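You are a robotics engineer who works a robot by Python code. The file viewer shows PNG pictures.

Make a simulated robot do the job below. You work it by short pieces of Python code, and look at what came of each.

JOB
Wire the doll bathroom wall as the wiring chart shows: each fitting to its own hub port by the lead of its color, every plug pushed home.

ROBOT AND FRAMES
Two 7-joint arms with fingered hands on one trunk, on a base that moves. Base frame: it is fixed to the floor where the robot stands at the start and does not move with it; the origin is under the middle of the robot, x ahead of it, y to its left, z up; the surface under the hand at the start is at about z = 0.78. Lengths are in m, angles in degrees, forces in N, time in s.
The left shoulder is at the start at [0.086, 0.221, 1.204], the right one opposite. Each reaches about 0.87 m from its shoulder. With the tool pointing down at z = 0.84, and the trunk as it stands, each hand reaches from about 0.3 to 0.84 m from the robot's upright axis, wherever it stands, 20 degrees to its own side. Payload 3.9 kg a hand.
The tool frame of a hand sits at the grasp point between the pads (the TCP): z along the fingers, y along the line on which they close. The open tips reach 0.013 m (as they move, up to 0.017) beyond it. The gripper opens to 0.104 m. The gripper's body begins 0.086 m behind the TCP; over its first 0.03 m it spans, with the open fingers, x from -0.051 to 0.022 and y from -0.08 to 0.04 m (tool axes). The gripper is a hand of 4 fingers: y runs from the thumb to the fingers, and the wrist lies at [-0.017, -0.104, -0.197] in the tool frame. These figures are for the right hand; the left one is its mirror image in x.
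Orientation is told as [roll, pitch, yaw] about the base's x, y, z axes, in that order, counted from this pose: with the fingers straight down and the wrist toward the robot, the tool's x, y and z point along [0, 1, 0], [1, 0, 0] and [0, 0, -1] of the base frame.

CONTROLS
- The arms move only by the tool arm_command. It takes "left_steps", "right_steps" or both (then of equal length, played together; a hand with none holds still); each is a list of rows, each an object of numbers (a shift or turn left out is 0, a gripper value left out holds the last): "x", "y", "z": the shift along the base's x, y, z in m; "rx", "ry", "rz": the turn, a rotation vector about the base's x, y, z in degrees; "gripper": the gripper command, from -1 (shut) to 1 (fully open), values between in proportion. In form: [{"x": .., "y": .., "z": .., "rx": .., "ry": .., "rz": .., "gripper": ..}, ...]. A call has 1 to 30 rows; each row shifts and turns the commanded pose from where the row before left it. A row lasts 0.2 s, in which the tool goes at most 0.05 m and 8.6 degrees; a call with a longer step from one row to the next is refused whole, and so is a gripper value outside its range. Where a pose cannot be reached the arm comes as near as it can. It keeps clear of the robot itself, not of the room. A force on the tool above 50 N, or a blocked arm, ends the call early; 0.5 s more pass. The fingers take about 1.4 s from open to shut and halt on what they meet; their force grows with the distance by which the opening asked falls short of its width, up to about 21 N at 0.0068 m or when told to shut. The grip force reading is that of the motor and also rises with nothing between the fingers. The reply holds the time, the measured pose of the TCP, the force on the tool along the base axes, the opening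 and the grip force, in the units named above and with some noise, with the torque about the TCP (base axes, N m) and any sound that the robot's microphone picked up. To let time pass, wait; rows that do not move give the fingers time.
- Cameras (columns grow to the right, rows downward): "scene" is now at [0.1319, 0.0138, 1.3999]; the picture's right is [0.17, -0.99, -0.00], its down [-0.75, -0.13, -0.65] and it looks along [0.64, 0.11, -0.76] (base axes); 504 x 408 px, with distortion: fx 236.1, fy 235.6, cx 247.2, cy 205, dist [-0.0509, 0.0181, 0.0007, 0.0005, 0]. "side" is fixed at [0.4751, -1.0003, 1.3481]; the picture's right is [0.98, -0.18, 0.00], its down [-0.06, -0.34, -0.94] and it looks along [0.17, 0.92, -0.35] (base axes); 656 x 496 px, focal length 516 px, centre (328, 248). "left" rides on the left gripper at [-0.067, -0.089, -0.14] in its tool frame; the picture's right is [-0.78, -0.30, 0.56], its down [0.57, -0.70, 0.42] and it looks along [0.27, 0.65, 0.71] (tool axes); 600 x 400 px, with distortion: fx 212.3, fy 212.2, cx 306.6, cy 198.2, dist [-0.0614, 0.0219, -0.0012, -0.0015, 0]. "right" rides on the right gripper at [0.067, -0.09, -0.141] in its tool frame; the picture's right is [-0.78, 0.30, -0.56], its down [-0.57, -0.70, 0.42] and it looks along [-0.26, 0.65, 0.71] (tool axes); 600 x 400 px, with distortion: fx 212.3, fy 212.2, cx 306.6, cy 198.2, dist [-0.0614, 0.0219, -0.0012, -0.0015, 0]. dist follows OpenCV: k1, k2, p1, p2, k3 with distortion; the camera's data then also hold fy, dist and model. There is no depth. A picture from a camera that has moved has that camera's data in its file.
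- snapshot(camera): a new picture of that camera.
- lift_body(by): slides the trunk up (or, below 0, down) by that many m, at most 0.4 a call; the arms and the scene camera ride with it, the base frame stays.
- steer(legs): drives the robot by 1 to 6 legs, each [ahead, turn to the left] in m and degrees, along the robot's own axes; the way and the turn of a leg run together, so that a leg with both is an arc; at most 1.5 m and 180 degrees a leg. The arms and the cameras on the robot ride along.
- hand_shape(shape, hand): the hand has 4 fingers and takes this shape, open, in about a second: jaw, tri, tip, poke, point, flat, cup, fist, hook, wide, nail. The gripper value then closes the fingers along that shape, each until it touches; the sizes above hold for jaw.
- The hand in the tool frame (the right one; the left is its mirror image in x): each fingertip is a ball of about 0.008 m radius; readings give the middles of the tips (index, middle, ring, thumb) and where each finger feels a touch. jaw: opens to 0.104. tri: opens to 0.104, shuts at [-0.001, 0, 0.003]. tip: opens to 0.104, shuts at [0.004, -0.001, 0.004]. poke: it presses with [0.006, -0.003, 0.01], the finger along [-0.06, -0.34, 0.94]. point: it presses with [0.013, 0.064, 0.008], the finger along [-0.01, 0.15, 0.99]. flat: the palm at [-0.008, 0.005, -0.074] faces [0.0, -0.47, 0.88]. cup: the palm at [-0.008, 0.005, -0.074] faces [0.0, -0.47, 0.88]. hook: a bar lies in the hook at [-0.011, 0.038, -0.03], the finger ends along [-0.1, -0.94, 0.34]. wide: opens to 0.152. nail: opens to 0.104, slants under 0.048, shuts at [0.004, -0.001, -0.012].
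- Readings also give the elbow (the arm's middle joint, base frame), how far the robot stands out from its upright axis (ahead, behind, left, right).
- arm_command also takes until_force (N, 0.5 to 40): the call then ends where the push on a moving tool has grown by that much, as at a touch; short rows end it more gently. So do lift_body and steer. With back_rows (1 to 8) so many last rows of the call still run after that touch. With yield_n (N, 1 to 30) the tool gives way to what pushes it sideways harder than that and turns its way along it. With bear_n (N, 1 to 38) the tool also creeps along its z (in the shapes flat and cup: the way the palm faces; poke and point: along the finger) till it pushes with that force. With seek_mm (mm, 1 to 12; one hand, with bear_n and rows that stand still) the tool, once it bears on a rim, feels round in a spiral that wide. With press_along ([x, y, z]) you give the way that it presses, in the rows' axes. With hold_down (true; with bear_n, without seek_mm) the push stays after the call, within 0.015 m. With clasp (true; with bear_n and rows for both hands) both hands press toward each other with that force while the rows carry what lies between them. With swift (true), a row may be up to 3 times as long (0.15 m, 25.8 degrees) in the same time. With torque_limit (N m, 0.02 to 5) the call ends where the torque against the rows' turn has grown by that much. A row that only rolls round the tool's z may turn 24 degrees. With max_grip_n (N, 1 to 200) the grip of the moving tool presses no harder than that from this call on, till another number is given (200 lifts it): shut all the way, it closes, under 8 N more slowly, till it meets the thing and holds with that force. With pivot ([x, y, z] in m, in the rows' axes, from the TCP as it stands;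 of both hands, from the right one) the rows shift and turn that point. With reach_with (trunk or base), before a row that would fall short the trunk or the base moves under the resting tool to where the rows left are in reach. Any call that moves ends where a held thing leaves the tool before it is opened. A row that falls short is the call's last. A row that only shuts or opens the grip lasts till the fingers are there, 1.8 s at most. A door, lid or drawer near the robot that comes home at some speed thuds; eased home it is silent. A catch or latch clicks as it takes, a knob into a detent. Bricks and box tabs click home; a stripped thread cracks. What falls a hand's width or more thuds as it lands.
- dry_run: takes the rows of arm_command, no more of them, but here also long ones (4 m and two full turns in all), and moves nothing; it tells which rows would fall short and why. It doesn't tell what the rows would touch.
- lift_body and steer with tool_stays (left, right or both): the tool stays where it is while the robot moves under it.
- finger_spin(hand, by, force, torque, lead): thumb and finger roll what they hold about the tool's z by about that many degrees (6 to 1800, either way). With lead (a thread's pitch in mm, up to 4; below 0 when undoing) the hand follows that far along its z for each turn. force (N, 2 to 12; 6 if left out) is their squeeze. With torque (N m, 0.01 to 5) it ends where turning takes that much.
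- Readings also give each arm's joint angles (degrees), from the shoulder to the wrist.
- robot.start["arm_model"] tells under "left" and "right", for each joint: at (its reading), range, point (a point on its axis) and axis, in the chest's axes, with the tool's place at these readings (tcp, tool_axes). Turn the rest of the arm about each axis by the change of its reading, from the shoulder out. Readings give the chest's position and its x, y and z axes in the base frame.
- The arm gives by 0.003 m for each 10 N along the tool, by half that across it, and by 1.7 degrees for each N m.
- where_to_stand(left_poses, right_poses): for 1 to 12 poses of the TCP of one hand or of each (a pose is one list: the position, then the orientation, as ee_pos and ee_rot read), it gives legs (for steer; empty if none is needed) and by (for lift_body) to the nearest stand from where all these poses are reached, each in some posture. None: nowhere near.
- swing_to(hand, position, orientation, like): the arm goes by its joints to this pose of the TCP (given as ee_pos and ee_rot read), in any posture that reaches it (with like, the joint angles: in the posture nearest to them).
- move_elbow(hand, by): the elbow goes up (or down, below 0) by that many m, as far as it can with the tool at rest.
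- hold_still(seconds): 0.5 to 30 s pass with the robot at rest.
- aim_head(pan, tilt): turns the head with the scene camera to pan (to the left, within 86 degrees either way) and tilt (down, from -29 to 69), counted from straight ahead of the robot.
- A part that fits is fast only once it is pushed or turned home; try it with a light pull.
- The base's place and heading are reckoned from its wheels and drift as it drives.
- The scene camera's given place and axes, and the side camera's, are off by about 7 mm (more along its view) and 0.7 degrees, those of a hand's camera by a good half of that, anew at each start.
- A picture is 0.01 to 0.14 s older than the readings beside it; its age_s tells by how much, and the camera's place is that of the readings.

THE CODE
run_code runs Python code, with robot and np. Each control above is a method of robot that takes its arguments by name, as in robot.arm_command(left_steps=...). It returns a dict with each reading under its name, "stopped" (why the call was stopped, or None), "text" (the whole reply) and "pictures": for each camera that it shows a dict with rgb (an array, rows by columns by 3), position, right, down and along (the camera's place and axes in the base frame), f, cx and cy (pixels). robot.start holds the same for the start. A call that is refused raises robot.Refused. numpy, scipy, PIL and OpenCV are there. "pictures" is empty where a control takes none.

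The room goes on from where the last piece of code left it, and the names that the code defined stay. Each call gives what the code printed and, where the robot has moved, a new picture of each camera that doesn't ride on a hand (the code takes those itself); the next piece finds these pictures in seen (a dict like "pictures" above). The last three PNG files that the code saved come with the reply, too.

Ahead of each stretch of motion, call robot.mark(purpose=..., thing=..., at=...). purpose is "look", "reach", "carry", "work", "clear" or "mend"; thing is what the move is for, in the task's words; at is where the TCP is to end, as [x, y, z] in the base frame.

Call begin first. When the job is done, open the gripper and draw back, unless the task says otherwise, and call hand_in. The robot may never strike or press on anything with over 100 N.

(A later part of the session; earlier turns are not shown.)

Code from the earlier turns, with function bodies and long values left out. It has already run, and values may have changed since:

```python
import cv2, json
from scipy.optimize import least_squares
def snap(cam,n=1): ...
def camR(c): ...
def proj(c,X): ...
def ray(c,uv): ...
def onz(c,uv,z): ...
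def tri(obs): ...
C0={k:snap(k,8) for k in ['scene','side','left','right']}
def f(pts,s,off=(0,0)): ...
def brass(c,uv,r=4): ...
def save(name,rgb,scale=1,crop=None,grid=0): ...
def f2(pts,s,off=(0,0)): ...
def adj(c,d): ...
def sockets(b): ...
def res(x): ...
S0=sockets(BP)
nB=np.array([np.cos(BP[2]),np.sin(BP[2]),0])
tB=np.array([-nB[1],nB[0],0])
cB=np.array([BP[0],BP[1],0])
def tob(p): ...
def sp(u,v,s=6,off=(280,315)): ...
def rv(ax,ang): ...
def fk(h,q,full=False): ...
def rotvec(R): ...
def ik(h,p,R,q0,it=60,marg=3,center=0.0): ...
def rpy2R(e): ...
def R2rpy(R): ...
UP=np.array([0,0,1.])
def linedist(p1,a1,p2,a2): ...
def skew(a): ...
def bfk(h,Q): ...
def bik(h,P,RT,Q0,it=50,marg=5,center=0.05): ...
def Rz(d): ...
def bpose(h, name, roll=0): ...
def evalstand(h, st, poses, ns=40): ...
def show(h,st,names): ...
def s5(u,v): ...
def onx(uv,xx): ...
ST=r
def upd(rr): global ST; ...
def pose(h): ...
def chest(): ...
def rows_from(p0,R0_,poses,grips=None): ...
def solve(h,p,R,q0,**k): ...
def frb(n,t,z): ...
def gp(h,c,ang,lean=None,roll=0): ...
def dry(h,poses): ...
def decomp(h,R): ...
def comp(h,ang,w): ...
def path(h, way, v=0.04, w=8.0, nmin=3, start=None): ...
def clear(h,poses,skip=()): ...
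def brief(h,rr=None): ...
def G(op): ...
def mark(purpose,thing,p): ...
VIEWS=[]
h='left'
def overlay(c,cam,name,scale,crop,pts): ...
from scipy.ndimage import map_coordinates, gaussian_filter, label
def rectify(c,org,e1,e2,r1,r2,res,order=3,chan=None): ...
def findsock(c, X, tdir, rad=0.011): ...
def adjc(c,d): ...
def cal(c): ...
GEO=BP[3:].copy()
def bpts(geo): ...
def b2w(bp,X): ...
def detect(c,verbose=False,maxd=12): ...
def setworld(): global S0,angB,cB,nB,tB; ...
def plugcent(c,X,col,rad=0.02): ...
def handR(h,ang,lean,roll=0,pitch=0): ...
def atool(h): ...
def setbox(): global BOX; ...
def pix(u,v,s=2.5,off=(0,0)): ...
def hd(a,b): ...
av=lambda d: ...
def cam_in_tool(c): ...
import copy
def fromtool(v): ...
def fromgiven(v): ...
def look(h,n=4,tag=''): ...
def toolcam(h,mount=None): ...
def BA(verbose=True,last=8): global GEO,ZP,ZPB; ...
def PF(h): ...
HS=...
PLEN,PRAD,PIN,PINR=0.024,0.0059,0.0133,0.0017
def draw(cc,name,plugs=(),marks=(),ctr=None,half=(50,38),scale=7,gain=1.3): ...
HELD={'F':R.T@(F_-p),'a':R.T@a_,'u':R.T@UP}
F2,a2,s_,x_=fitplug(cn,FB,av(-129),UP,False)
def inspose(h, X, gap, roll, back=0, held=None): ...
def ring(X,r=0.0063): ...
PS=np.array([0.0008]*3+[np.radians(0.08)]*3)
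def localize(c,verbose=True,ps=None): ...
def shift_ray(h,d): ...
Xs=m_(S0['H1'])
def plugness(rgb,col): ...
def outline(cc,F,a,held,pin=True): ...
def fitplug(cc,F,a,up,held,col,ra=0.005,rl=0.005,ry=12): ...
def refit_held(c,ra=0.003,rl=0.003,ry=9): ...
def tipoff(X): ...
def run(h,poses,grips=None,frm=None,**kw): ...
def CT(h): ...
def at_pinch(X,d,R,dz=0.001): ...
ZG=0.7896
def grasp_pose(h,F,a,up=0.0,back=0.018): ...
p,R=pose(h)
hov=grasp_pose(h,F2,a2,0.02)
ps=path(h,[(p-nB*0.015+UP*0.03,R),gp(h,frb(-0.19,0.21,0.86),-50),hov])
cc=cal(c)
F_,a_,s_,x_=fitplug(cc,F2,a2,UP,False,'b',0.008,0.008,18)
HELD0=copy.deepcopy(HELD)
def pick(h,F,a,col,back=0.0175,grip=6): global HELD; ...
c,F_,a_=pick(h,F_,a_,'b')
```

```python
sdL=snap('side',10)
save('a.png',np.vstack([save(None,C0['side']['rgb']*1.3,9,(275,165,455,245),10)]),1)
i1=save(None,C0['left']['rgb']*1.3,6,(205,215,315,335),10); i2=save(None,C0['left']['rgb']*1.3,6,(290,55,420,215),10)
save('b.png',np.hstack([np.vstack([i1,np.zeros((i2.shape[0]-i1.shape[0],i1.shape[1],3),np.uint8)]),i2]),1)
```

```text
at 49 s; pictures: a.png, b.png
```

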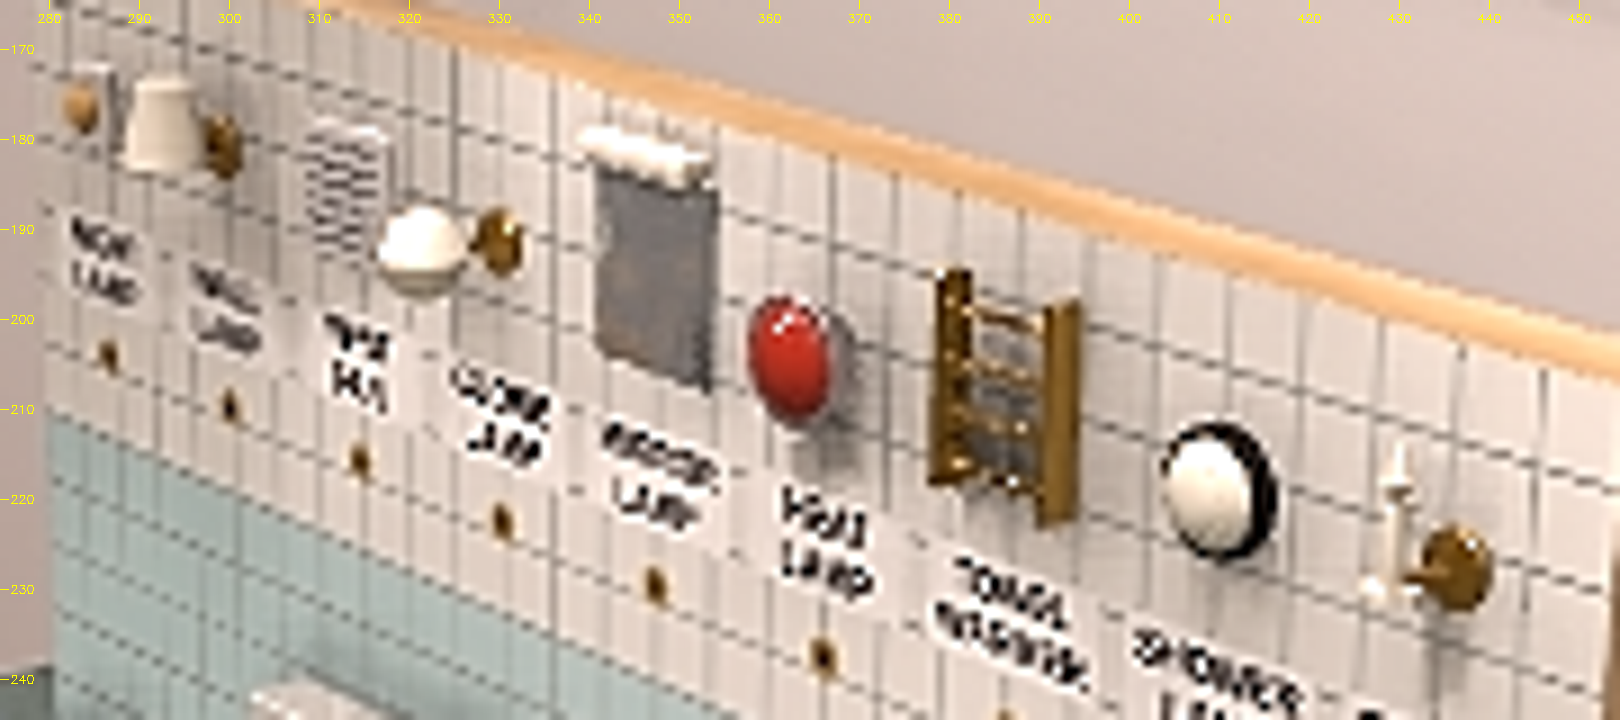

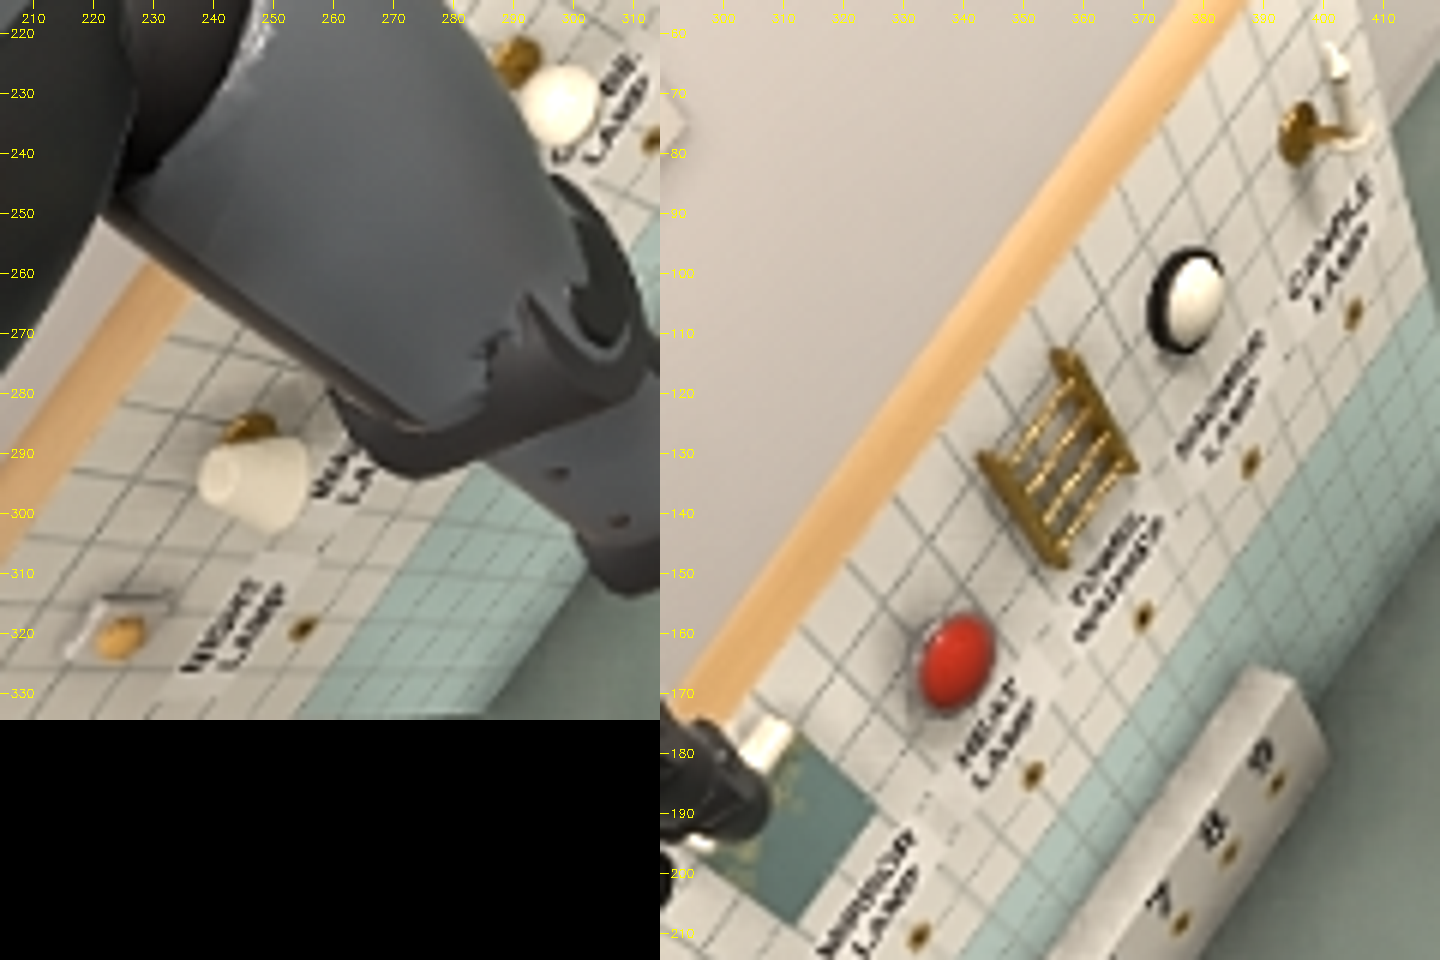

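```python
sdc=cal(C0['side'])
def ont(uv,t):
    o=tob(sdc['position']); d=ray(sdc,uv); d=np.array([d@nB,d@tB,d[2]]); s=(t-o[1])/d[1]; return o+d*s,s/516.5
for nm,i,uv in [('night',0,(283.5,176.5)),('shade bot',1,(292.7,182.5)),('shade top',1,(292.7,174)),('globe',3,(321.3,192.3)),('heat',5,(362.3,204.5)),('shower',7,(409,219)),('candle cup',8,(429,230)),('candle top',8,(430,215))]:
    X,sc=ont(uv,(4-i)*GEO[1]); print(nm,X.round(4),'mm/px',round(sc*1e3,2))
for nm,t,uv in [('towel R bot',-2*GEO[1]-0.02,(391,222.5)),('towel R top',-2*GEO[1]-0.02,(391,198)),('mirror bot',-0.02,(353.5,208)),('mirror bar',-0.018,(350,183))]: print(nm,ont(uv,t)[0].round(4))
print('top',ont(pix(1610,380,9,(275,165)),-0.345)[0])
sd2=snap('side',8); p,R=pose(h)
pts=[(nm,p+R@(np.array(cc_)*[-1,1,1])) for nm,cc_,_ in HS]
overlay(sd2,sdc,'a.png',10,(165,170,265,280),pts)
overlay(snap('scene',8),cal(C0['scene']),'b.png',10,(65,195,165,275),pts)
```

```text
night [-0.0076  0.3044  1.0161] mm/px 3.01
shade bot [-0.0225  0.2283  1.0143] mm/px 2.88
shade top [-0.0217  0.2283  1.0388] mm/px 2.87
globe [-0.0286  0.0761  1.0178] mm/px 2.63
heat [-0.0139 -0.0761  1.0166] mm/px 2.42
shower [-0.0057 -0.2283  1.0167] mm/px 2.22
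candle cup [-0.0219 -0.3044  1.015 ] mm/px 2.1
candle top [-0.0219 -0.3044  1.0472] mm/px 2.08
towel R bot [-0.0068 -0.1722  0.9945]
towel R top [-0.0097 -0.1722  1.0526]
mirror bot [ 0.0035 -0.02    0.992 ]
mirror bar [-0.0069 -0.018   1.0573]
top [-2.88700481e-04 -3.45000000e-01  1.07028855e+00]
at 49 s; pictures: a.png, b.png
```

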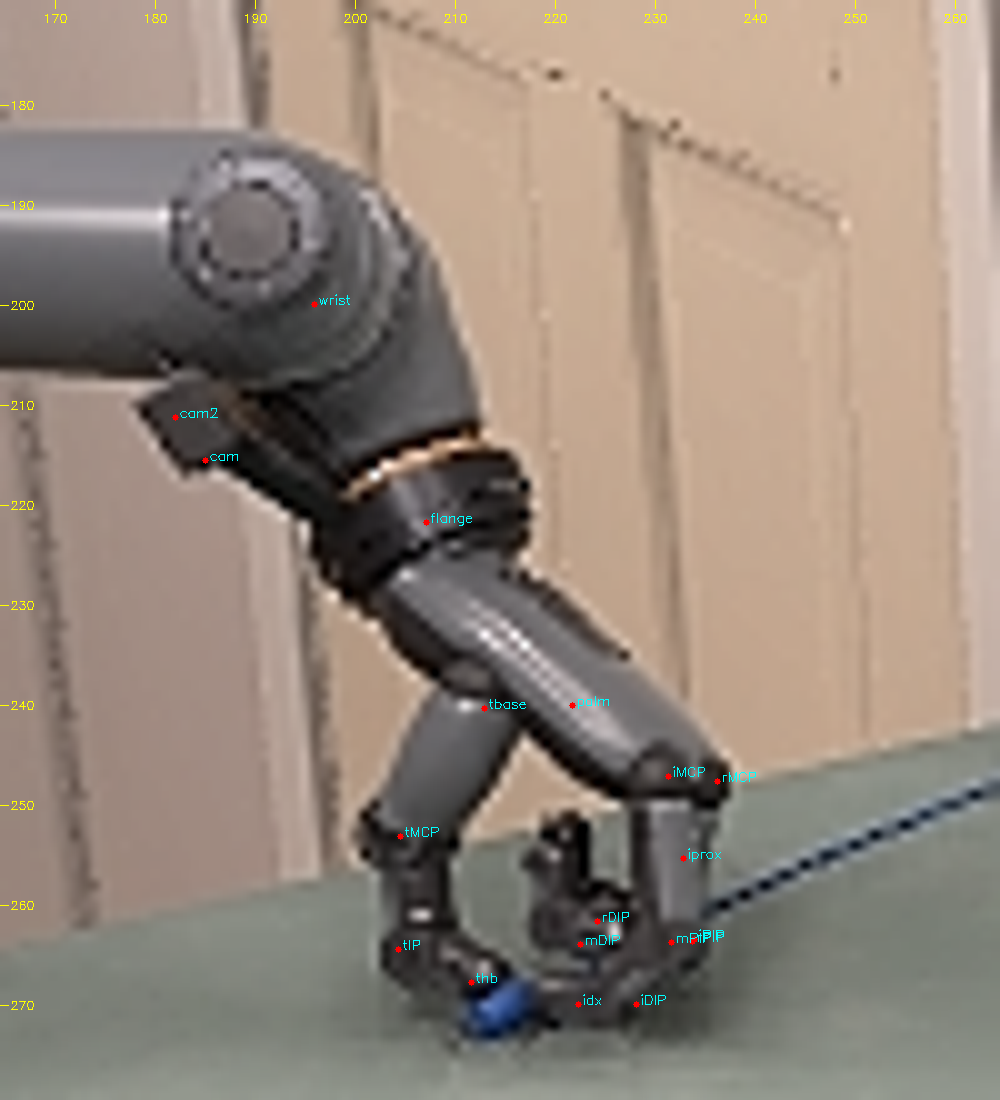

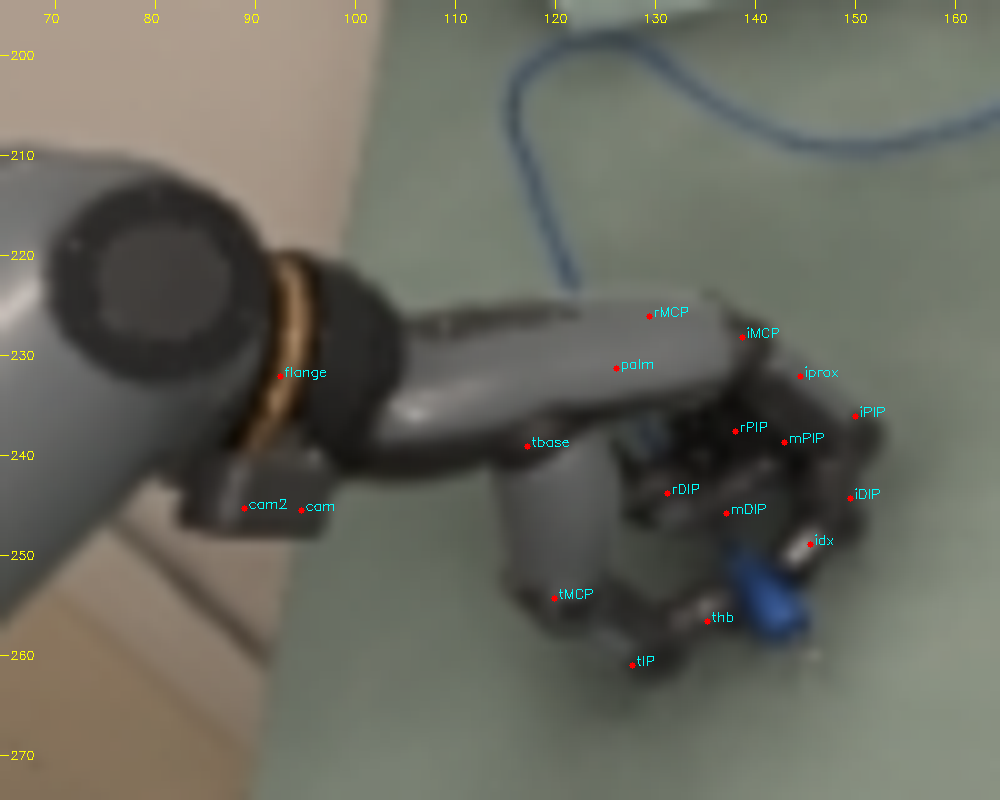

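```python
HS=[x for x in HS if x[0] not in ('tbase','flange','wrist','palm')]+[('tbase',(0.0,-0.028,-0.09),.015),('tmeta',(0.0,-0.037,-0.07),.015),('palm',(0.008,0.0,-0.095),.014),('palm2',(0.005,-0.03,-0.11),.015),('flange',(-0.017,-0.06,-0.14),.034),('wrist',(-0.017,-0.104,-0.197),.045),('brkt',(0.04,-0.08,-0.145),.01)]
tF=lambda i:(4-i)*GEO[1]
BOX=[('table',(-0.45,-1.7,0.74),(0.17,0.42,0.78),0),('board',(0,-0.35,0.7),(0.02,0.35,1.07),0),('hub',(-0.024,-0.186,0.7),(0,0.186,0.848),0),('wall',(0.165,-2,0),(0.3,2,2),0),
 ('night',(-0.008,tF(0)-0.006,1.01),(0,tF(0)+0.006,1.024),0.008),('walllamp',(-0.022,tF(1),1.019),(0,tF(1),1.03),0.013),('vent',(-0.006,tF(2)-0.02,0.998),(0,tF(2)+0.02,1.04),0),
 ('globe',(-0.0286,tF(3),1.0178),(0,tF(3),1.0178),0.0135),('mirror',(-0.004,-0.02,0.99),(0,0.02,1.05),0),('mbar',(-0.01,-0.02,1.055),(0,0.02,1.055),0.006),('heat',(-0.008,tF(5),1.0166),(0,tF(5),1.0166),0.017),
 ('towel',(-0.015,tF(6)-0.023,0.993),(0,tF(6)+0.023,1.054),0),('shower',(0,tF(7),1.0167),(0,tF(7),1.0167),0.017),('candle',(-0.022,tF(8),1.016),(0,tF(8),1.043),0.008)]
DONE={'H1':'b'}
def clear(h,poses,skip=(),lim=0.02,ignore=()):
    best={}; SB=bpts(GEO)
    obs_=BOX+[('plug'+n,SB[n]-[0.026,0,0],SB[n],0.006) for n in DONE if n not in ignore]
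    Cs=np.array([np.array(c)*[1 if h=='right' else -1,1,1] for nm,c,r_ in HS]); rs_=np.array([r_ for _,_,r_ in HS]); Mb=np.array([nB,tB,UP])
    for p,R in poses:
        q=(p+Cs@R.T-cB)@Mb.T
        for bn,lo,hi,rb in obs_:
            d=np.linalg.norm(np.maximum(0,np.maximum(np.array(lo)-q,q-np.array(hi))),axis=1)-rs_-rb; i=d.argmin()
            if d[i]<best.get(bn,(9,))[0]: best[bn]=(d[i],HS[i][0])
    return {k:(round(float(v[0])*1e3),v[1]) for k,v in best.items() if v[0]<lim}
for s in ('F1','F3'):
  for roll in (5,15,25,35):
    print(s,roll,[clear(h,[inspose(h,S0[s],g,roll,3)]) for g in (0.005,-0.003)])
for roll in (-25,-20,-15,20,25): print('H2/H1',roll,clear(h,[inspose(h,S0['H2'],0.0,roll,4)]))
```

```text
F1 5 [{'board': (9, 'tIP'), 'walllamp': (11, 'tbase')}, {'board': (1, 'tIP'), 'walllamp': (4, 'palm')}]
F1 15 [{'board': (9, 'tIP'), 'walllamp': (5, 'tbase')}, {'board': (1, 'tIP'), 'walllamp': (-2, 'tbase')}]
F1 25 [{'board': (9, 'tIP'), 'walllamp': (3, 'tmeta')}, {'board': (1, 'tIP'), 'walllamp': (-2, 'tmeta')}]
F1 35 [{'board': (9, 'tIP'), 'walllamp': (3, 'tmeta')}, {'board': (1, 'tIP'), 'walllamp': (-2, 'tmeta')}]
F3 5 [{'board': (9, 'tIP'), 'globe': (4, 'palm'), 'mbar': (17, 'brkt')}, {'board': (1, 'tIP'), 'globe': (-3, 'palm'), 'mirror': (17, 'tMCP'), 'mbar': (14, 'brkt')}]
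F3 15 [{'board': (9, 'tIP'), 'globe': (-2, 'tbase')}, {'board': (1, 'tIP'), 'globe': (-9, 'tbase'), 'mirror': (20, 'tMCP')}]
F3 25 [{'board': (9, 'tIP'), 'globe': (-2, 'tmeta')}, {'board': (1, 'tIP'), 'globe': (-8, 'tbase')}]
F3 35 [{'board': (9, 'tIP'), 'globe': (-3, 'tmeta')}, {'board': (1, 'tIP'), 'globe': (-6, 'tmeta')}]
H2/H1 -25 {'table': (17, 'tIP'), 'board': (7, 'cam2'), 'hub': (4, 'tIP'), 'plugH1': (4, 'iDIP')}
H2/H1 -20 {'board': (7, 'cam2'), 'hub': (4, 'tIP'), 'plugH1': (1, 'iDIP')}
H2/H1 -15 {'board': (7, 'cam2'), 'hub': (4, 'tIP'), 'plugH1': (-2, 'iDIP')}
H2/H1 20 {'table': (13, 'iDIP'), 'board': (7, 'cam2'), 'hub': (4, 'tIP'), 'vent': (19, 'cam2'), 'globe': (7, 'cam2'), 'plugH1': (-3, 'iDIP')}
H2/H1 25 {'table': (10, 'iDIP'), 'board': (7, 'cam2'), 'hub': (4, 'tIP'), 'vent': (5, 'cam2'), 'plugH1': (0, 'iDIP')}
at 49 s; pictures: none, as the robot has not moved
```

```python
def camclear(h,tg):
    return [np.round(tob(tg[0]+tg[1]@(np.array(c_)*[1 if h=='right' else -1,1,1])),3).tolist() for nm,c_,r_ in HS if nm in('cam','brkt')]
print(camclear(h,inspose(h,S0['F1'],0,8,3)))
def carry(h,sock,roll,via=(),gap=0.035,back=3,thing='',grip=200):
    p,R=pose(h)
    tg=inspose(h,S0[sock],gap,roll,back); t0=inspose(h,S0[sock],gap+0.035,roll,back)
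    lift=[(p+UP*0.007,R),(p+UP*0.02,R)]
    ps=lift+path(h,list(via)+[t0,tg],start=lift[-1]); print(len(ps),clear(h,ps[2:]))
    mark('carry',thing,inspose(h,S0[sock],0,roll,back)[0])
    run(h,ps,max_grip_n=grip); return tg
def aim(h,sock,show=True,n=5):
    c=look(h,n,tag=sock+' pre'); F_,a_=refit_held(c); detect(c)
    m_,c2=localize(c); Xs=m_(S0[sock])
    print('tip - socket',((F_+a_*PIN-Xs)@np.array([nB,tB,UP]).T*1e3).round(2),'axis',np.degrees([a_@tB,a_[2]]).round(1))
    if show:
        uv=proj(cal(c),Xs)[0]; draw(cal(c),'b.png',[(F_,a_,True)],[ring(Xs)],ctr=(335,232) if h=='left' else (278,232),half=(52,28),scale=9,gain=1.5)
    return c,Xs
tg=carry(h,'F1',8,via=[gp(h,frb(-0.21,0.255,0.875),-75)],thing='blue plug to the wall lamp')
print(ST['left_fingertips'])
c,Xs=aim(h,'F1'); save('a.png',c['rgb'],1.5)
```

```text
[[0.006, 0.185, 1.099], [-0.023, 0.187, 1.084]]
24 {}
t 54.6 stop None | pinch(b) [-0.0522  0.2283  0.93  ] F(b) [-0.5 -0.2  0. ] open 0.0043 grip 10.1 q [35, 9, 10, 78, -26, -111, 129]
    > left_touch: [[-0.0053, 0.0028, -0.0102], -, -, [-0.0021, -0.0067, -0.0108]]
    > left joints allow a turn about the tool's z of: [160.0, -70.0]
[[-0.0078, 0.0073, -0.0117], [0.0105, -0.0028, -0.0574], [0.0297, -0.0046, -0.065], [-0.0001, -0.0119, -0.0145]]
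held fit 0.26 [-0.49 -0.41  1.4 ] F [-0.0177 -0.0075 -0.0018] a [-0.872 -0.293  0.391] tip px [341.9 231.9]
Traceback (most recent call last):
  File "code51", line 21, in <module>
    c,Xs=aim(h,'F1'); save('a.png',c['rgb'],1.5)
         ~~~^^^^^^^^
  File "code51", line 14, in aim
    m_,c2=localize(c); Xs=m_(S0[sock])
          ~~~~~~~~^^^
  File "code37", line 8, in localize
    sg=np.hypot(0.15,0.0001*cc['f']/((X-cc['position'])@cc['along']))[:,None]
                                      ~^~~~~~~~~~~~~~~
ValueError: operands could not be broadcast together with shapes (0,) (3,)
at 55 s; pictures: scene, side
```

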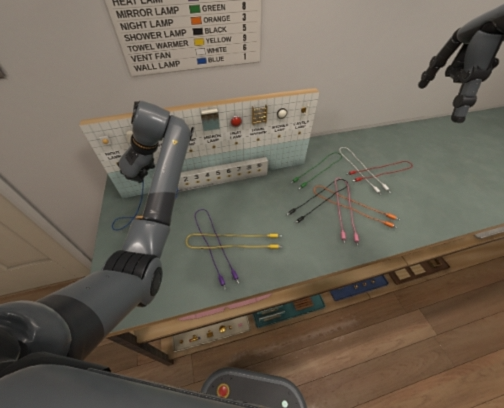

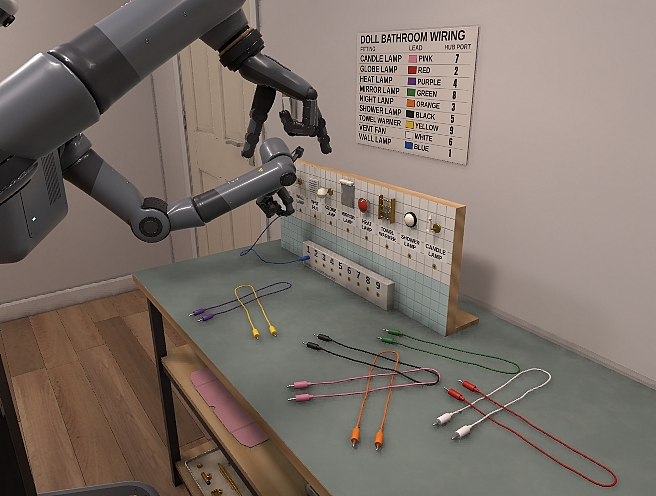

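```python
c=VIEWS[-1]; detect(c,True); save('a.png',c['rgb'],2,grid=50)
draw(cal(c),'b.png',[],[ring(S0[n]) for n in S0],ctr=(345,232),half=(55,45),scale=8,gain=1.4);
```

```text
Traceback (most recent call last):
  File "code52", line 3, in <module>
    draw(cal(c),'b.png',[],[ring(S0[n]) for n in S0],ctr=(345,232),half=(55,45),scale=8,gain=1.4);
    ~~~~^^^^^^^^^^^^^^^^^^^^^^^^^^^^^^^^^^^^^^^^^^^^^^^^^^^^^^^^^^^^^^^^^^^^^^^^^^^^^^^^^^^^^^^^^
  File "code35", line 43, in draw
    for q in px(X): cv2.circle(a,q,1,(0,255,255),-1)
                    ~~~~~~~~~~^^^^^^^^^^^^^^^^^^^^^^
cv2.error: OpenCV(4.12.0) :-1: error: (-5:Bad argument) in function 'circle'
> Overload resolution failed:
>  - Can't parse 'center'. Sequence item with index 1 has a wrong type
>  - Can't parse 'center'. Sequence item with index 1 has a wrong type
at 55 s; pictures: a.png
```

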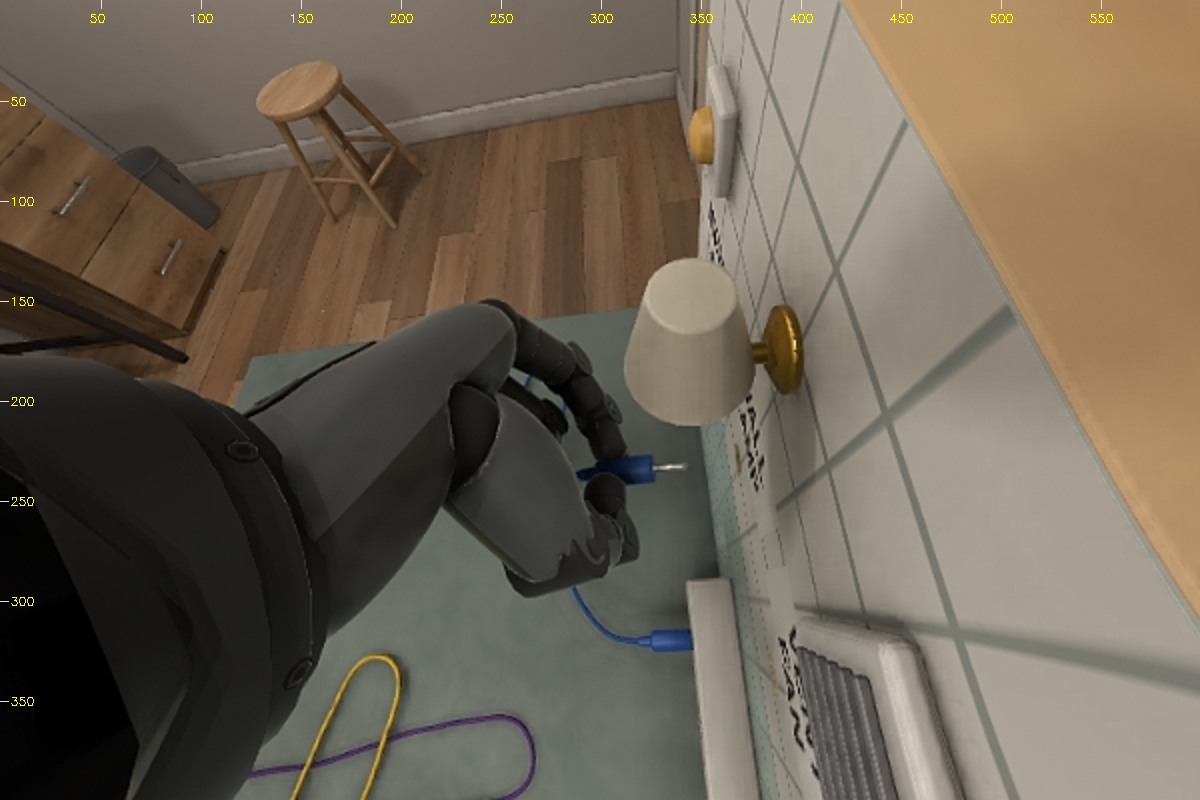

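```python
def bytag(t): return [v for v in VIEWS if v['tag']==t][-1]
ims=[]
for tg_ in ('bA pre2','bB hover','H1 pre'):
    v=bytag(tg_); m_,c2=localize(v,False)
    im,A,B=rectify(c2,frb(0,0.15,0.89),-tB,-UP,0.2,0.09,0.0002)
    g=im.mean(2); valid=g>60
    hp=gaussian_filter(g,8)-g; hp[~valid]=0; hp=np.clip(hp,-15,25)
    rows_=(np.abs(B[:,0]+0.015)<0.03); prof=np.median(hp[rows_],0); tt=0.15-A[0]
    from scipy.signal import find_peaks
    pk,_=find_peaks(gaussian_filter(prof,2),height=4,distance=50); print(tg_,'t lines',(tt[pk]*1e3).round(1))
    cols_=(np.abs(tt-(0.21 if tg_!='H1 pre' else 0.16))<0.04); prof=np.median(hp[:,cols_],1); zz=0.89-B[:,0]
    pk,_=find_peaks(gaussian_filter(prof,2),height=4,distance=50); print('   z lines',(zz[pk]*1e3).round(1))
    ims.append(cv2.resize(im,None,fx=0.4,fy=0.4))
save('a.png',np.vstack(ims[:2]),1)
```

```text
bA pre2 t lines [275.2 250.4 225.2 200.6 175.6 150.4 125.4 100.6  75.4  50.4  25.2]
   z lines [924.2 900.2 876.  852.  828.  803.8]
bB hover t lines [300.6 275.4 250.2 225.4 200.6 175.6 150.4 125.4 100.4  75.2  50.4]
   z lines [924.4 900.2 876.  852.  828.  803.8]
H1 pre t lines [250.8 225.4 200.2 175.2 150.  125.  100. ]
   z lines [924.4 900.4 876.2 848. ]
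at 55 s; pictures: a.png
```

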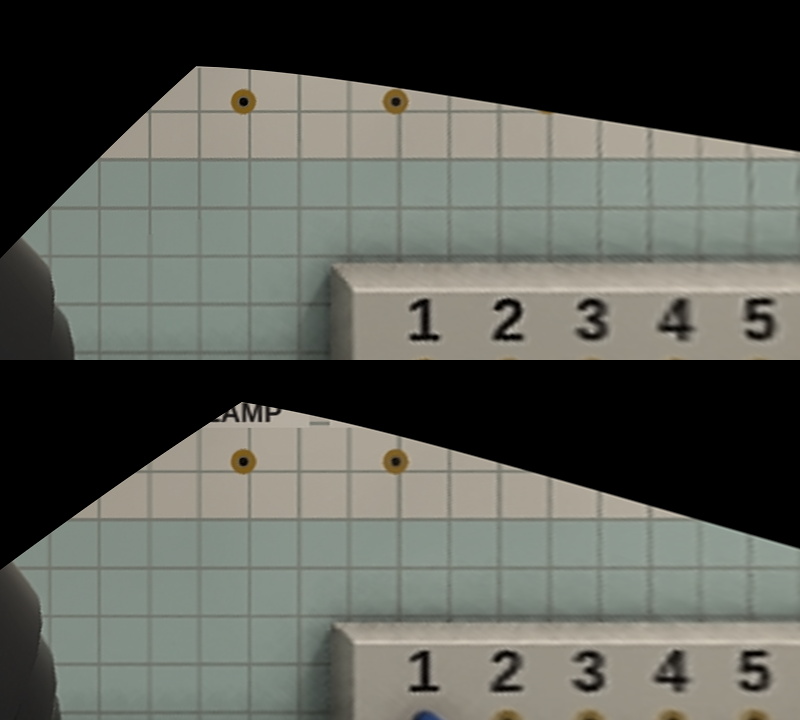

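```python
GT0,GTP,GZ0,GZP=0.00035,0.02501,0.77975,0.02409
def handmask(h):
    m=np.zeros((400,600),np.uint8)
    poly=np.array([(0,172),(60,176),(120,195),(190,165),(245,145),(300,165),(316,205),(316,230),(322,240),(326,285),(262,305),(170,330),(120,400),(0,400)])
    if h=='right': poly=poly*[-1,1]+[610,0]
    cv2.fillPoly(m,[poly.astype(np.int32)],1); return m>0
def segbox(o,X,lo,hi):
    d=X-o; d[np.abs(d)<1e-9]=1e-9; t0=(np.array(lo)-o)/d; t1=(np.array(hi)-o)/d
    a=np.minimum(t0,t1).max(1); b=np.maximum(t0,t1).min(1); return (a<b)&(a<1)&(b>0)
def gridobs(cc,h,search=0.004):
    Pb=[];Db=[]
    for k in range(-13,14):
        for j in range(0,12):
            for f_ in (0.3,0.7): Pb.append((0,GT0+GTP*k,GZ0+GZP*(j+f_))); Db.append((0,0,1))
    for j in range(1,12):
        for k in range(-14,14):
            for f_ in (0.3,0.7): Pb.append((0,GT0+GTP*(k+f_),GZ0+GZP*j)); Db.append((0,1,0))
    Pb=np.array(Pb); Db=np.array(Db,float); Mb=np.array([nB,tB,UP]); o=tob(cc['position'])
    if o[0]>-0.004: return None
    ok=~((Pb[:,2]>0.938)&(Pb[:,2]<0.985))&~((Db[:,1]==1)&(np.abs(Pb[:,2]-0.900)<0.003))
    for X in bpts(GEO).values(): ok&=np.linalg.norm(Pb[:,1:]-X[1:],axis=1)>0.012
    for bn,lo,hi,rb in BOX[2:3]+BOX[4:]: ok&=~segbox(o,Pb.copy(),np.array(lo)-rb-0.004,np.array(hi)+rb+0.004)
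    X=cB+Pb@Mb; D=Db@Mb; N=np.cross(nB,D); q=(X-cc['position'])@camR(cc); ok&=(q[:,2]>0.015)&(np.hypot(q[:,0],q[:,1])<1.6*q[:,2])&(q[:,2]<0.45)
    X,D,N=X[ok],D[ok],N[ok]
    uv=proj(cc,X); du=proj(cc,X+D*0.001)-uv; dn=proj(cc,X+N*0.001)-uv; du/=np.linalg.norm(du,axis=1,keepdims=True); ni=np.c_[-du[:,1],du[:,0]]; ppm=np.abs((dn*ni).sum(1))
    ok=(uv[:,0]>12)&(uv[:,0]<588)&(uv[:,1]>12)&(uv[:,1]<388)&(ppm>0.35); ok[ok]&=~handmask(h)[uv[ok,1].astype(int),uv[ok,0].astype(int)]
    X,D,N,ni,ppm=X[ok],D[ok],N[ok],ni[ok],ppm[ok]
    if len(X)==0: return None
    s=np.arange(-0.008,0.00801,0.0002); al=np.linspace(-0.003,0.003,7)
    PP=X[:,None,None]+s[None,:,None,None]*N[:,None,None]+al[None,None,:,None]*D[:,None,None]; U=proj(cc,PP.reshape(-1,3))
    rgb=np.stack([map_coordinates(np.asarray(cc['rgb'],np.float32)[...,i],[U[:,1],U[:,0]],order=1,mode='nearest') for i in range(3)],1).reshape(len(X),len(s),len(al),3).mean(2)
    out=[]
    for i in range(len(X)):
        g=np.log(rgb[i].mean(1)+5); w=int(np.clip(max(1.8,1.8/ppm[i])/0.2,9,18)); gs=gaussian_filter(g,1.5)
        idx=np.arange(w,len(s)-w); idx=idx[np.abs(s[idx])<=search]; rd=np.minimum(gs[idx-w],gs[idx+w])-gs[idx]; j=idx[rd.argmax()]
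        if rd.max()<0.04 or rd.max()>0.5 or abs(gs[j-w]-gs[j+w])>0.6*rd.max()+0.02 or rgb[i,j-w].mean()<55: continue
        cj=rgb[i,j]; 
        if (cj.max()-cj.min())/cj.mean()>0.3: continue
        bg=np.linspace(gs[j-w],gs[j+w],2*w+1); wt=np.clip(bg-g[j-w:j+w+1]-0.25*rd.max(),0,None); c_=(wt*s[j-w:j+w+1]).sum()/wt.sum()
        out.append((X[i],proj(cc,X[i]+N[i]*c_)[0],ni[i],np.hypot(0.2,0.15*ppm[i])))
    return [np.array(z) for z in zip(*out)] if out else None
def localize(c,verbose=True,ps=None,base=None):
    cc=cal(c); ns=[n for n in c.get('obs',{}) if n in S0]; X=np.array([S0[n] for n in ns]).reshape(-1,3); uv=np.array([c['obs'][n][0] for n in ns]).reshape(-1,2)
    ps=PS*1.5 if ps is None else ps; c2=cc; d0=np.zeros(6)
    sg=np.hypot(0.2,0.00015*cc['f']/((X-cc['position'])@cc['along']))[:,None]
    for it,se in enumerate((0.005,0.003,0.002)):
        g=gridobs(c2,c['hand'],se)
        def rs(d):
            c3=adjc(cc,d*ps); r=[d]
            if len(ns): r.append(((proj(c3,X)-uv)/sg).ravel())
            if g: r.append(((proj(c3,g[0])-g[1])*g[2]).sum(1)/g[3]/1.5)
            return np.concatenate(r)
        o=least_squares(rs,d0,loss='cauchy' if it else 'soft_l1',f_scale=1.5); d0=o.x; c2=adjc(cc,d0*ps)
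    if verbose:
        e=np.abs(((proj(c2,g[0])-g[1])*g[2]).sum(1)/g[3]) if g else np.zeros(1)
        print('loc',ns,'lines',len(e),'inl',int((e<2).sum()),'shift(b)',((c2['position']-cc['position'])@np.array([nB,tB,UP]).T*1e3).round(2),'rot',np.degrees(d0[3:]*ps[3:]).round(2),'res',np.abs(proj(c2,X)-uv).max().round(2) if len(ns) else '')
    Rm=camR(cc)@camR(c2).T; c['c2']=c2
    return (lambda Y: cc['position']+Rm@(Y-c2['position'])),c2
for tg_ in ('bA pre2','bB hover','H1 pre','H1 near','H1 behind'): localize(bytag(tg_))
def ringpx(cc,X):
    # centre of the yellow ring along its long image axis, relative to the prediction (mm)
    r_=X-cc['position']; r_=r_-nB*(r_@nB); r_/=np.linalg.norm(r_); e=np.cross(nB,r_)
    im,A,B=rectify(cc,X,e,r_,0.011,0.016,0.0003); Y=(im[...,0]-im[...,2])/(im.sum(2)+30); Y=np.clip(Y-np.median(Y)-0.012,0,None)
    return round((Y*A).sum()/max(Y.sum(),1e-9)*1e3,2),round((Y*B).sum()/max(Y.sum(),1e-9)*1e3,2)
def aim(h,sock,show=True,n=5,c=None):
    c=c or look(h,n,tag=sock+' pre'); F_,a_=refit_held(c); detect(c)
    m_,c2=localize(c); Xs=m_(S0[sock])
    print('tip - socket',((F_+a_*PIN-Xs)@np.array([nB,tB,UP]).T*1e3).round(2),'axis',np.degrees([a_@tB,a_[2]]).round(1),'ring off',ringpx(cal(c),Xs))
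    if show: draw(cal(c),'b.png',[(F_,a_,True)],[ring(Xs)],ctr=(335,232) if h=='left' else (278,232),half=(52,24),scale=8,gain=1.5)
    return c,Xs
c,Xs=aim(h,'F1',c=c)
```

```text
loc ['H1', 'F1', 'H2', 'F2', 'H3', 'H4', 'H5', 'H6', 'H7', 'H8', 'H9'] lines 210 inl 203 shift(b) [-1.26 -0.37 -0.15] rot [ 0.1  -0.13  0.04] res 0.23
loc ['F1', 'H2', 'F2', 'H3', 'H4', 'H5', 'H6', 'H7', 'H8', 'H9'] lines 191 inl 190 shift(b) [ 0.92  0.45 -0.38] rot [ 0.09 -0.22 -0.11] res 0.16
loc ['H1', 'H2', 'F2', 'H3'] lines 112 inl 112 shift(b) [-0.67  0.17 -1.29] rot [0.04 0.25 0.07] res 0.59
loc [] lines 78 inl 78 shift(b) [-0.08 -0.1  -0.22] rot [ 0.02  0.07 -0.  ] res 
loc [] lines 105 inl 105 shift(b) [0.26 0.26 2.22] rot [ 0.04  0.2  -0.23] res 
held fit 0.26 [0.02 0.   0.  ] F [-0.0178 -0.0075 -0.0018] a [-0.872 -0.293  0.391] tip px [341.9 231.9]
loc [] lines 63 inl 63 shift(b) [-0.37 -0.11  1.36] rot [-0.03 -0.01 -0.01] res 
tip - socket [-21.73  -0.53  -0.56] axis [0.7 2.6] ring off (np.float64(-0.02), np.float64(0.75))
at 55 s; pictures: b.png
```

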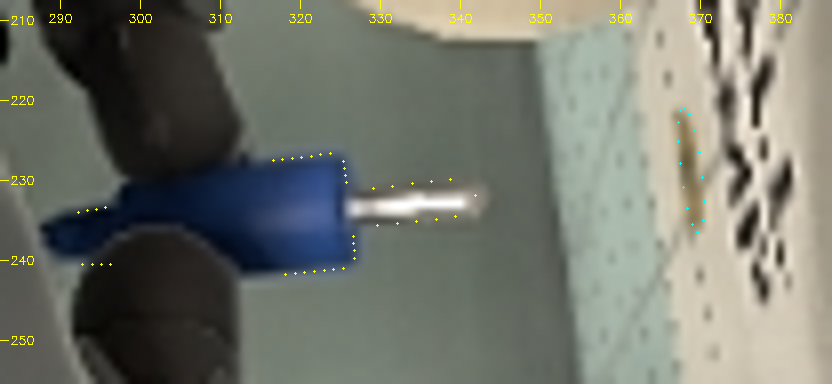

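```python
PIN=0.014
def start_in(h,Xs,roll,back=3,g0=0.035):
    gs=[g for g in (0.030,0.025,0.020,0.016,0.013,0.011,0.009,0.007,0.005) if g<g0-0.002]
    ps=[inspose(h,Xs,g,roll,back) for g in gs]
    run(h,ps,until_force=3.5); d=tipoff(Xs); print('tip-socket',d); return d
mark('work','blue plug into the wall lamp socket',inspose(h,Xs,0,8,3)[0])
Xs=Xs+tB*0.0004
d=start_in(h,Xs,8)
c=look(h,tag='F1 touch'); draw(cal(c),'b.png',[],[ring(Xs)],ctr=(325,232),half=(45,25),scale=8,gain=1.5);
```

```text
t 56.5 stop stopped in row 7 (left hand): the force on the tool changed by as much as was asked; the commanded pose now lies on the row's line, as far along as the tool got | pinch(b) [-0.0323  0.2294  0.9329] F(b) [-0.9 -0.3 -1. ] open 0.0046 grip 13.4 q [38, 11, 10, 73, -24, -108, 129]
    > left_touch: [[-0.0061, 0.003, -0.0109], -, -, [-0.0017, -0.0064, -0.0097]]
    > left joints allow a turn about the tool's z of: [160.0, -70.0]
    > stopped in row 7 (left hand): the force on the tool changed by as much as was asked; the commanded pose now lies on the row's line, as far along as the tool got
tip-socket [-1.14 -0.52  2.45]
at 56 s; pictures: scene, side, b.png
```

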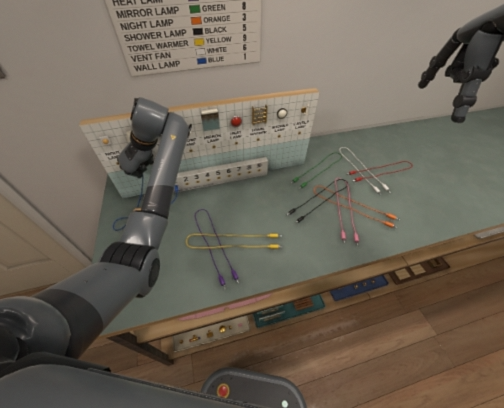

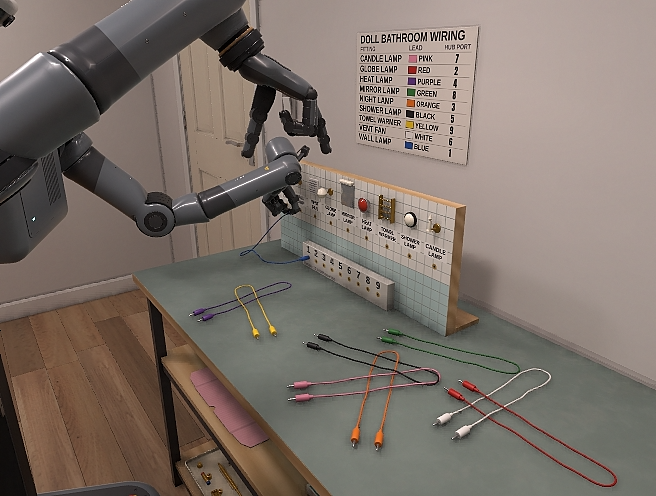

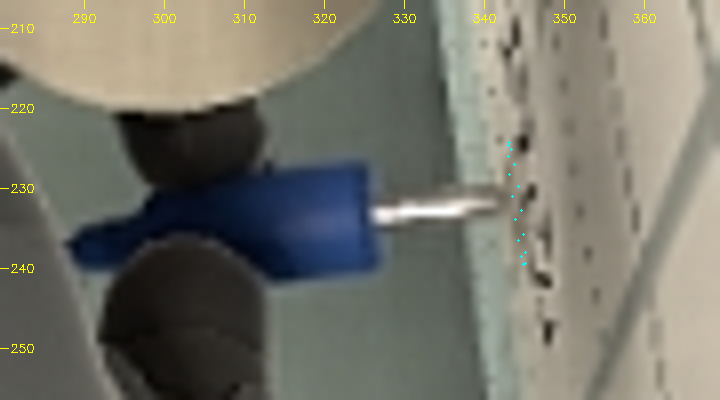

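```python
c,Xs2=aim(h,'F1',c=c); print((Xs2-Xs).round(4)); save('a.png',c['rgb'],1.5)
o,Rc=chest()
for v in VIEWS[-2:]: print((v['given']['position']-v['position']).round(4))
print(ST['chest position'])
```

```text
held fit 0.25 [-0.07  0.23  1.26] F [-0.0178 -0.0073 -0.0019] a [-0.879 -0.272  0.391] tip px [342.6 231.2]
loc [] lines 33 inl 31 shift(b) [-0.02  1.32 -0.6 ] rot [-0.12  0.05 -0.17] res 
tip - socket [-0.63  1.6   0.37] axis [0.6 2.6] ring off (np.float64(1.7), np.float64(-3.05))
[ 0.0001 -0.0017  0.002 ]
[-0.0009  0.0001  0.0012]
[-0.0017  0.0007 -0.0006]
[0.0001, 0.0002, 1.1967]
at 56 s; pictures: b.png, a.png
```

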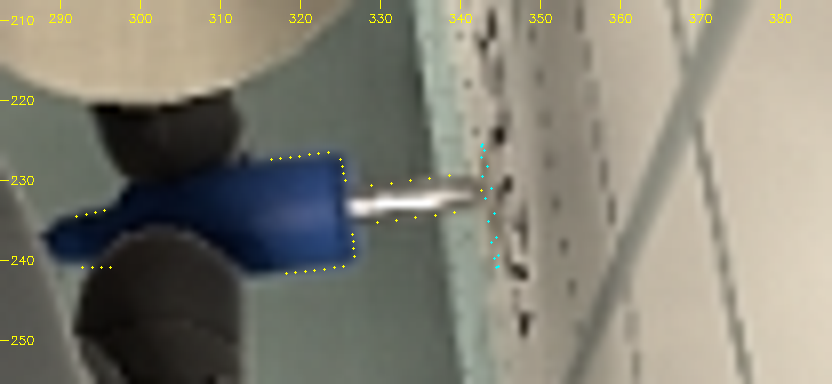

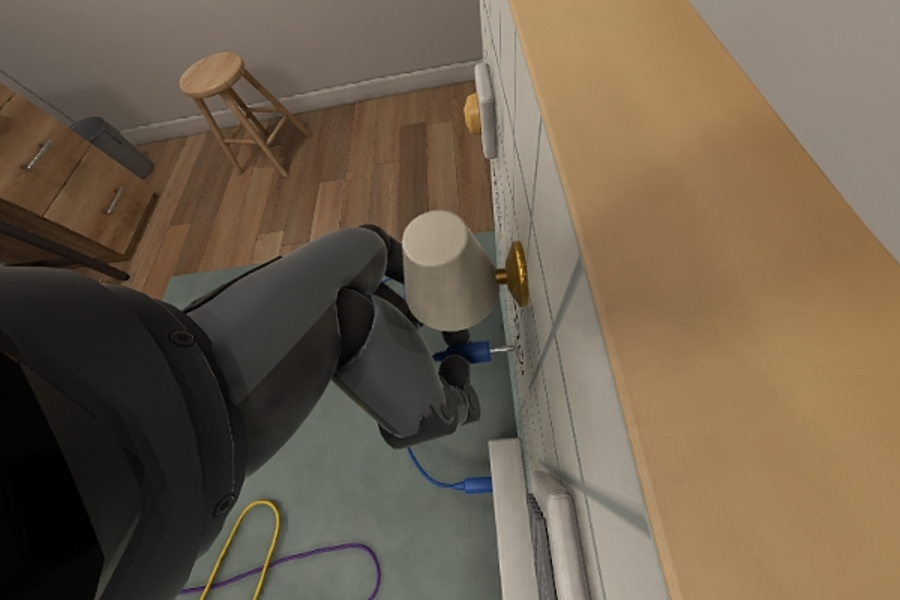

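```python
Xs=Xs2+tB*0.0002
ps=[inspose(h,Xs,g,8,3) for g in (0.016,0.0145,0.013,0.011,0.009,0.007,0.005)]
run(h,ps,until_force=3.5); print(tipoff(Xs))
c=look(h,tag='F1 touch2'); c,Xs2=aim(h,'F1',c=c)
```

```text
t 57.9 stop stopped in row 4 (left hand): the force on the tool changed by as much as was asked; the commanded pose now lies on the row's line, as far along as the tool got | pinch(b) [-0.0321  0.2302  0.9312] F(b) [-0.8  0.4 -0.7] open 0.0042 grip 14.9 q [37, 11, 10, 74, -24, -108, 128]
    > left_touch: [[-0.0054, 0.0032, -0.0104], -, -, [-0.0025, -0.0072, -0.0096]]
    > left joints allow a turn about the tool's z of: [160.0, -70.0]
    > stopped in row 4 (left hand): the force on the tool changed by as much as was asked; the commanded pose now lies on the row's line, as far along as the tool got
[-0.45  1.38 -1.01]
held fit 0.25 [-0.19  0.05  0.53] F [-0.0176 -0.0072 -0.0019] a [-0.882 -0.263  0.391] tip px [342.3 231. ]
loc [] lines 38 inl 38 shift(b) [ 0.33 -1.09  0.26] rot [0.03 0.01 0.03] res 
tip - socket [-0.47 -0.28 -0.1 ] axis [-0.2  3.1] ring off (np.float64(2.62), np.float64(1.7))
at 58 s; pictures: scene, side, b.png
```

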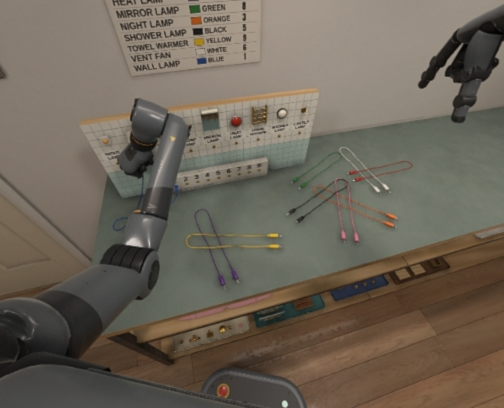

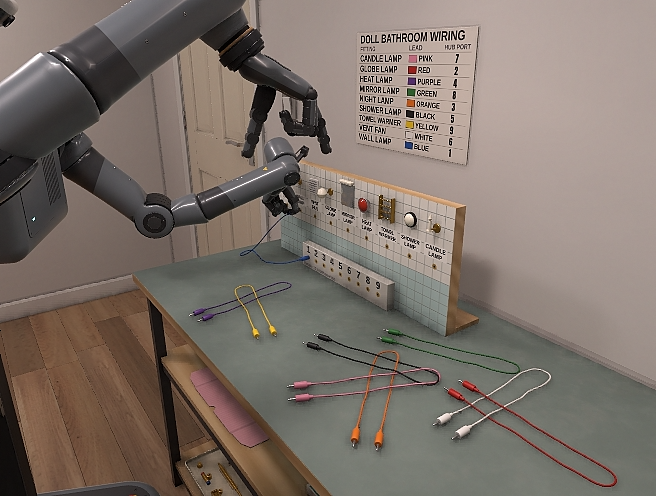

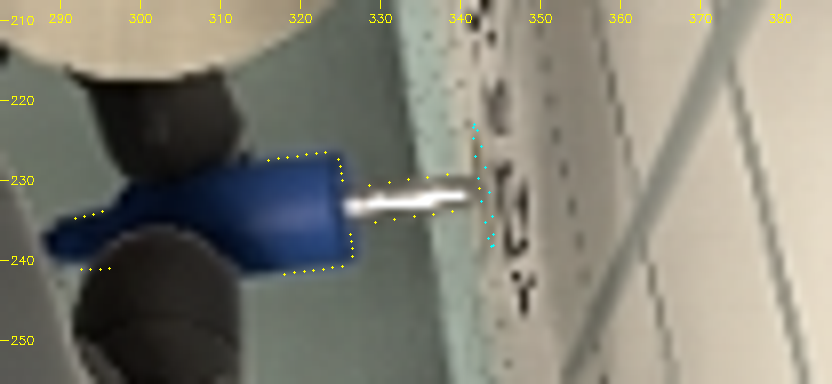

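```python
sd1=snap('side',12); sc1=snap('scene',10); p,R=pose(h); F_=p+R@HELD['F']; a_=R@HELD['a']; dW=S0['F1']-Xs2
pts=[('T',F_+a_*PIN+dW),('F',F_+dW),('B',F_-a_*PLEN+dW),('r',F_-a_*0.032+dW),('c',F_-a_*0.045+dW),('F2',S0['F2']),('F3',S0['F3'])]
overlay(sd1,cal(C0['side']),'a.png',16,(262,180,335,232),pts)
```

```text
at 58 s; pictures: a.png
```

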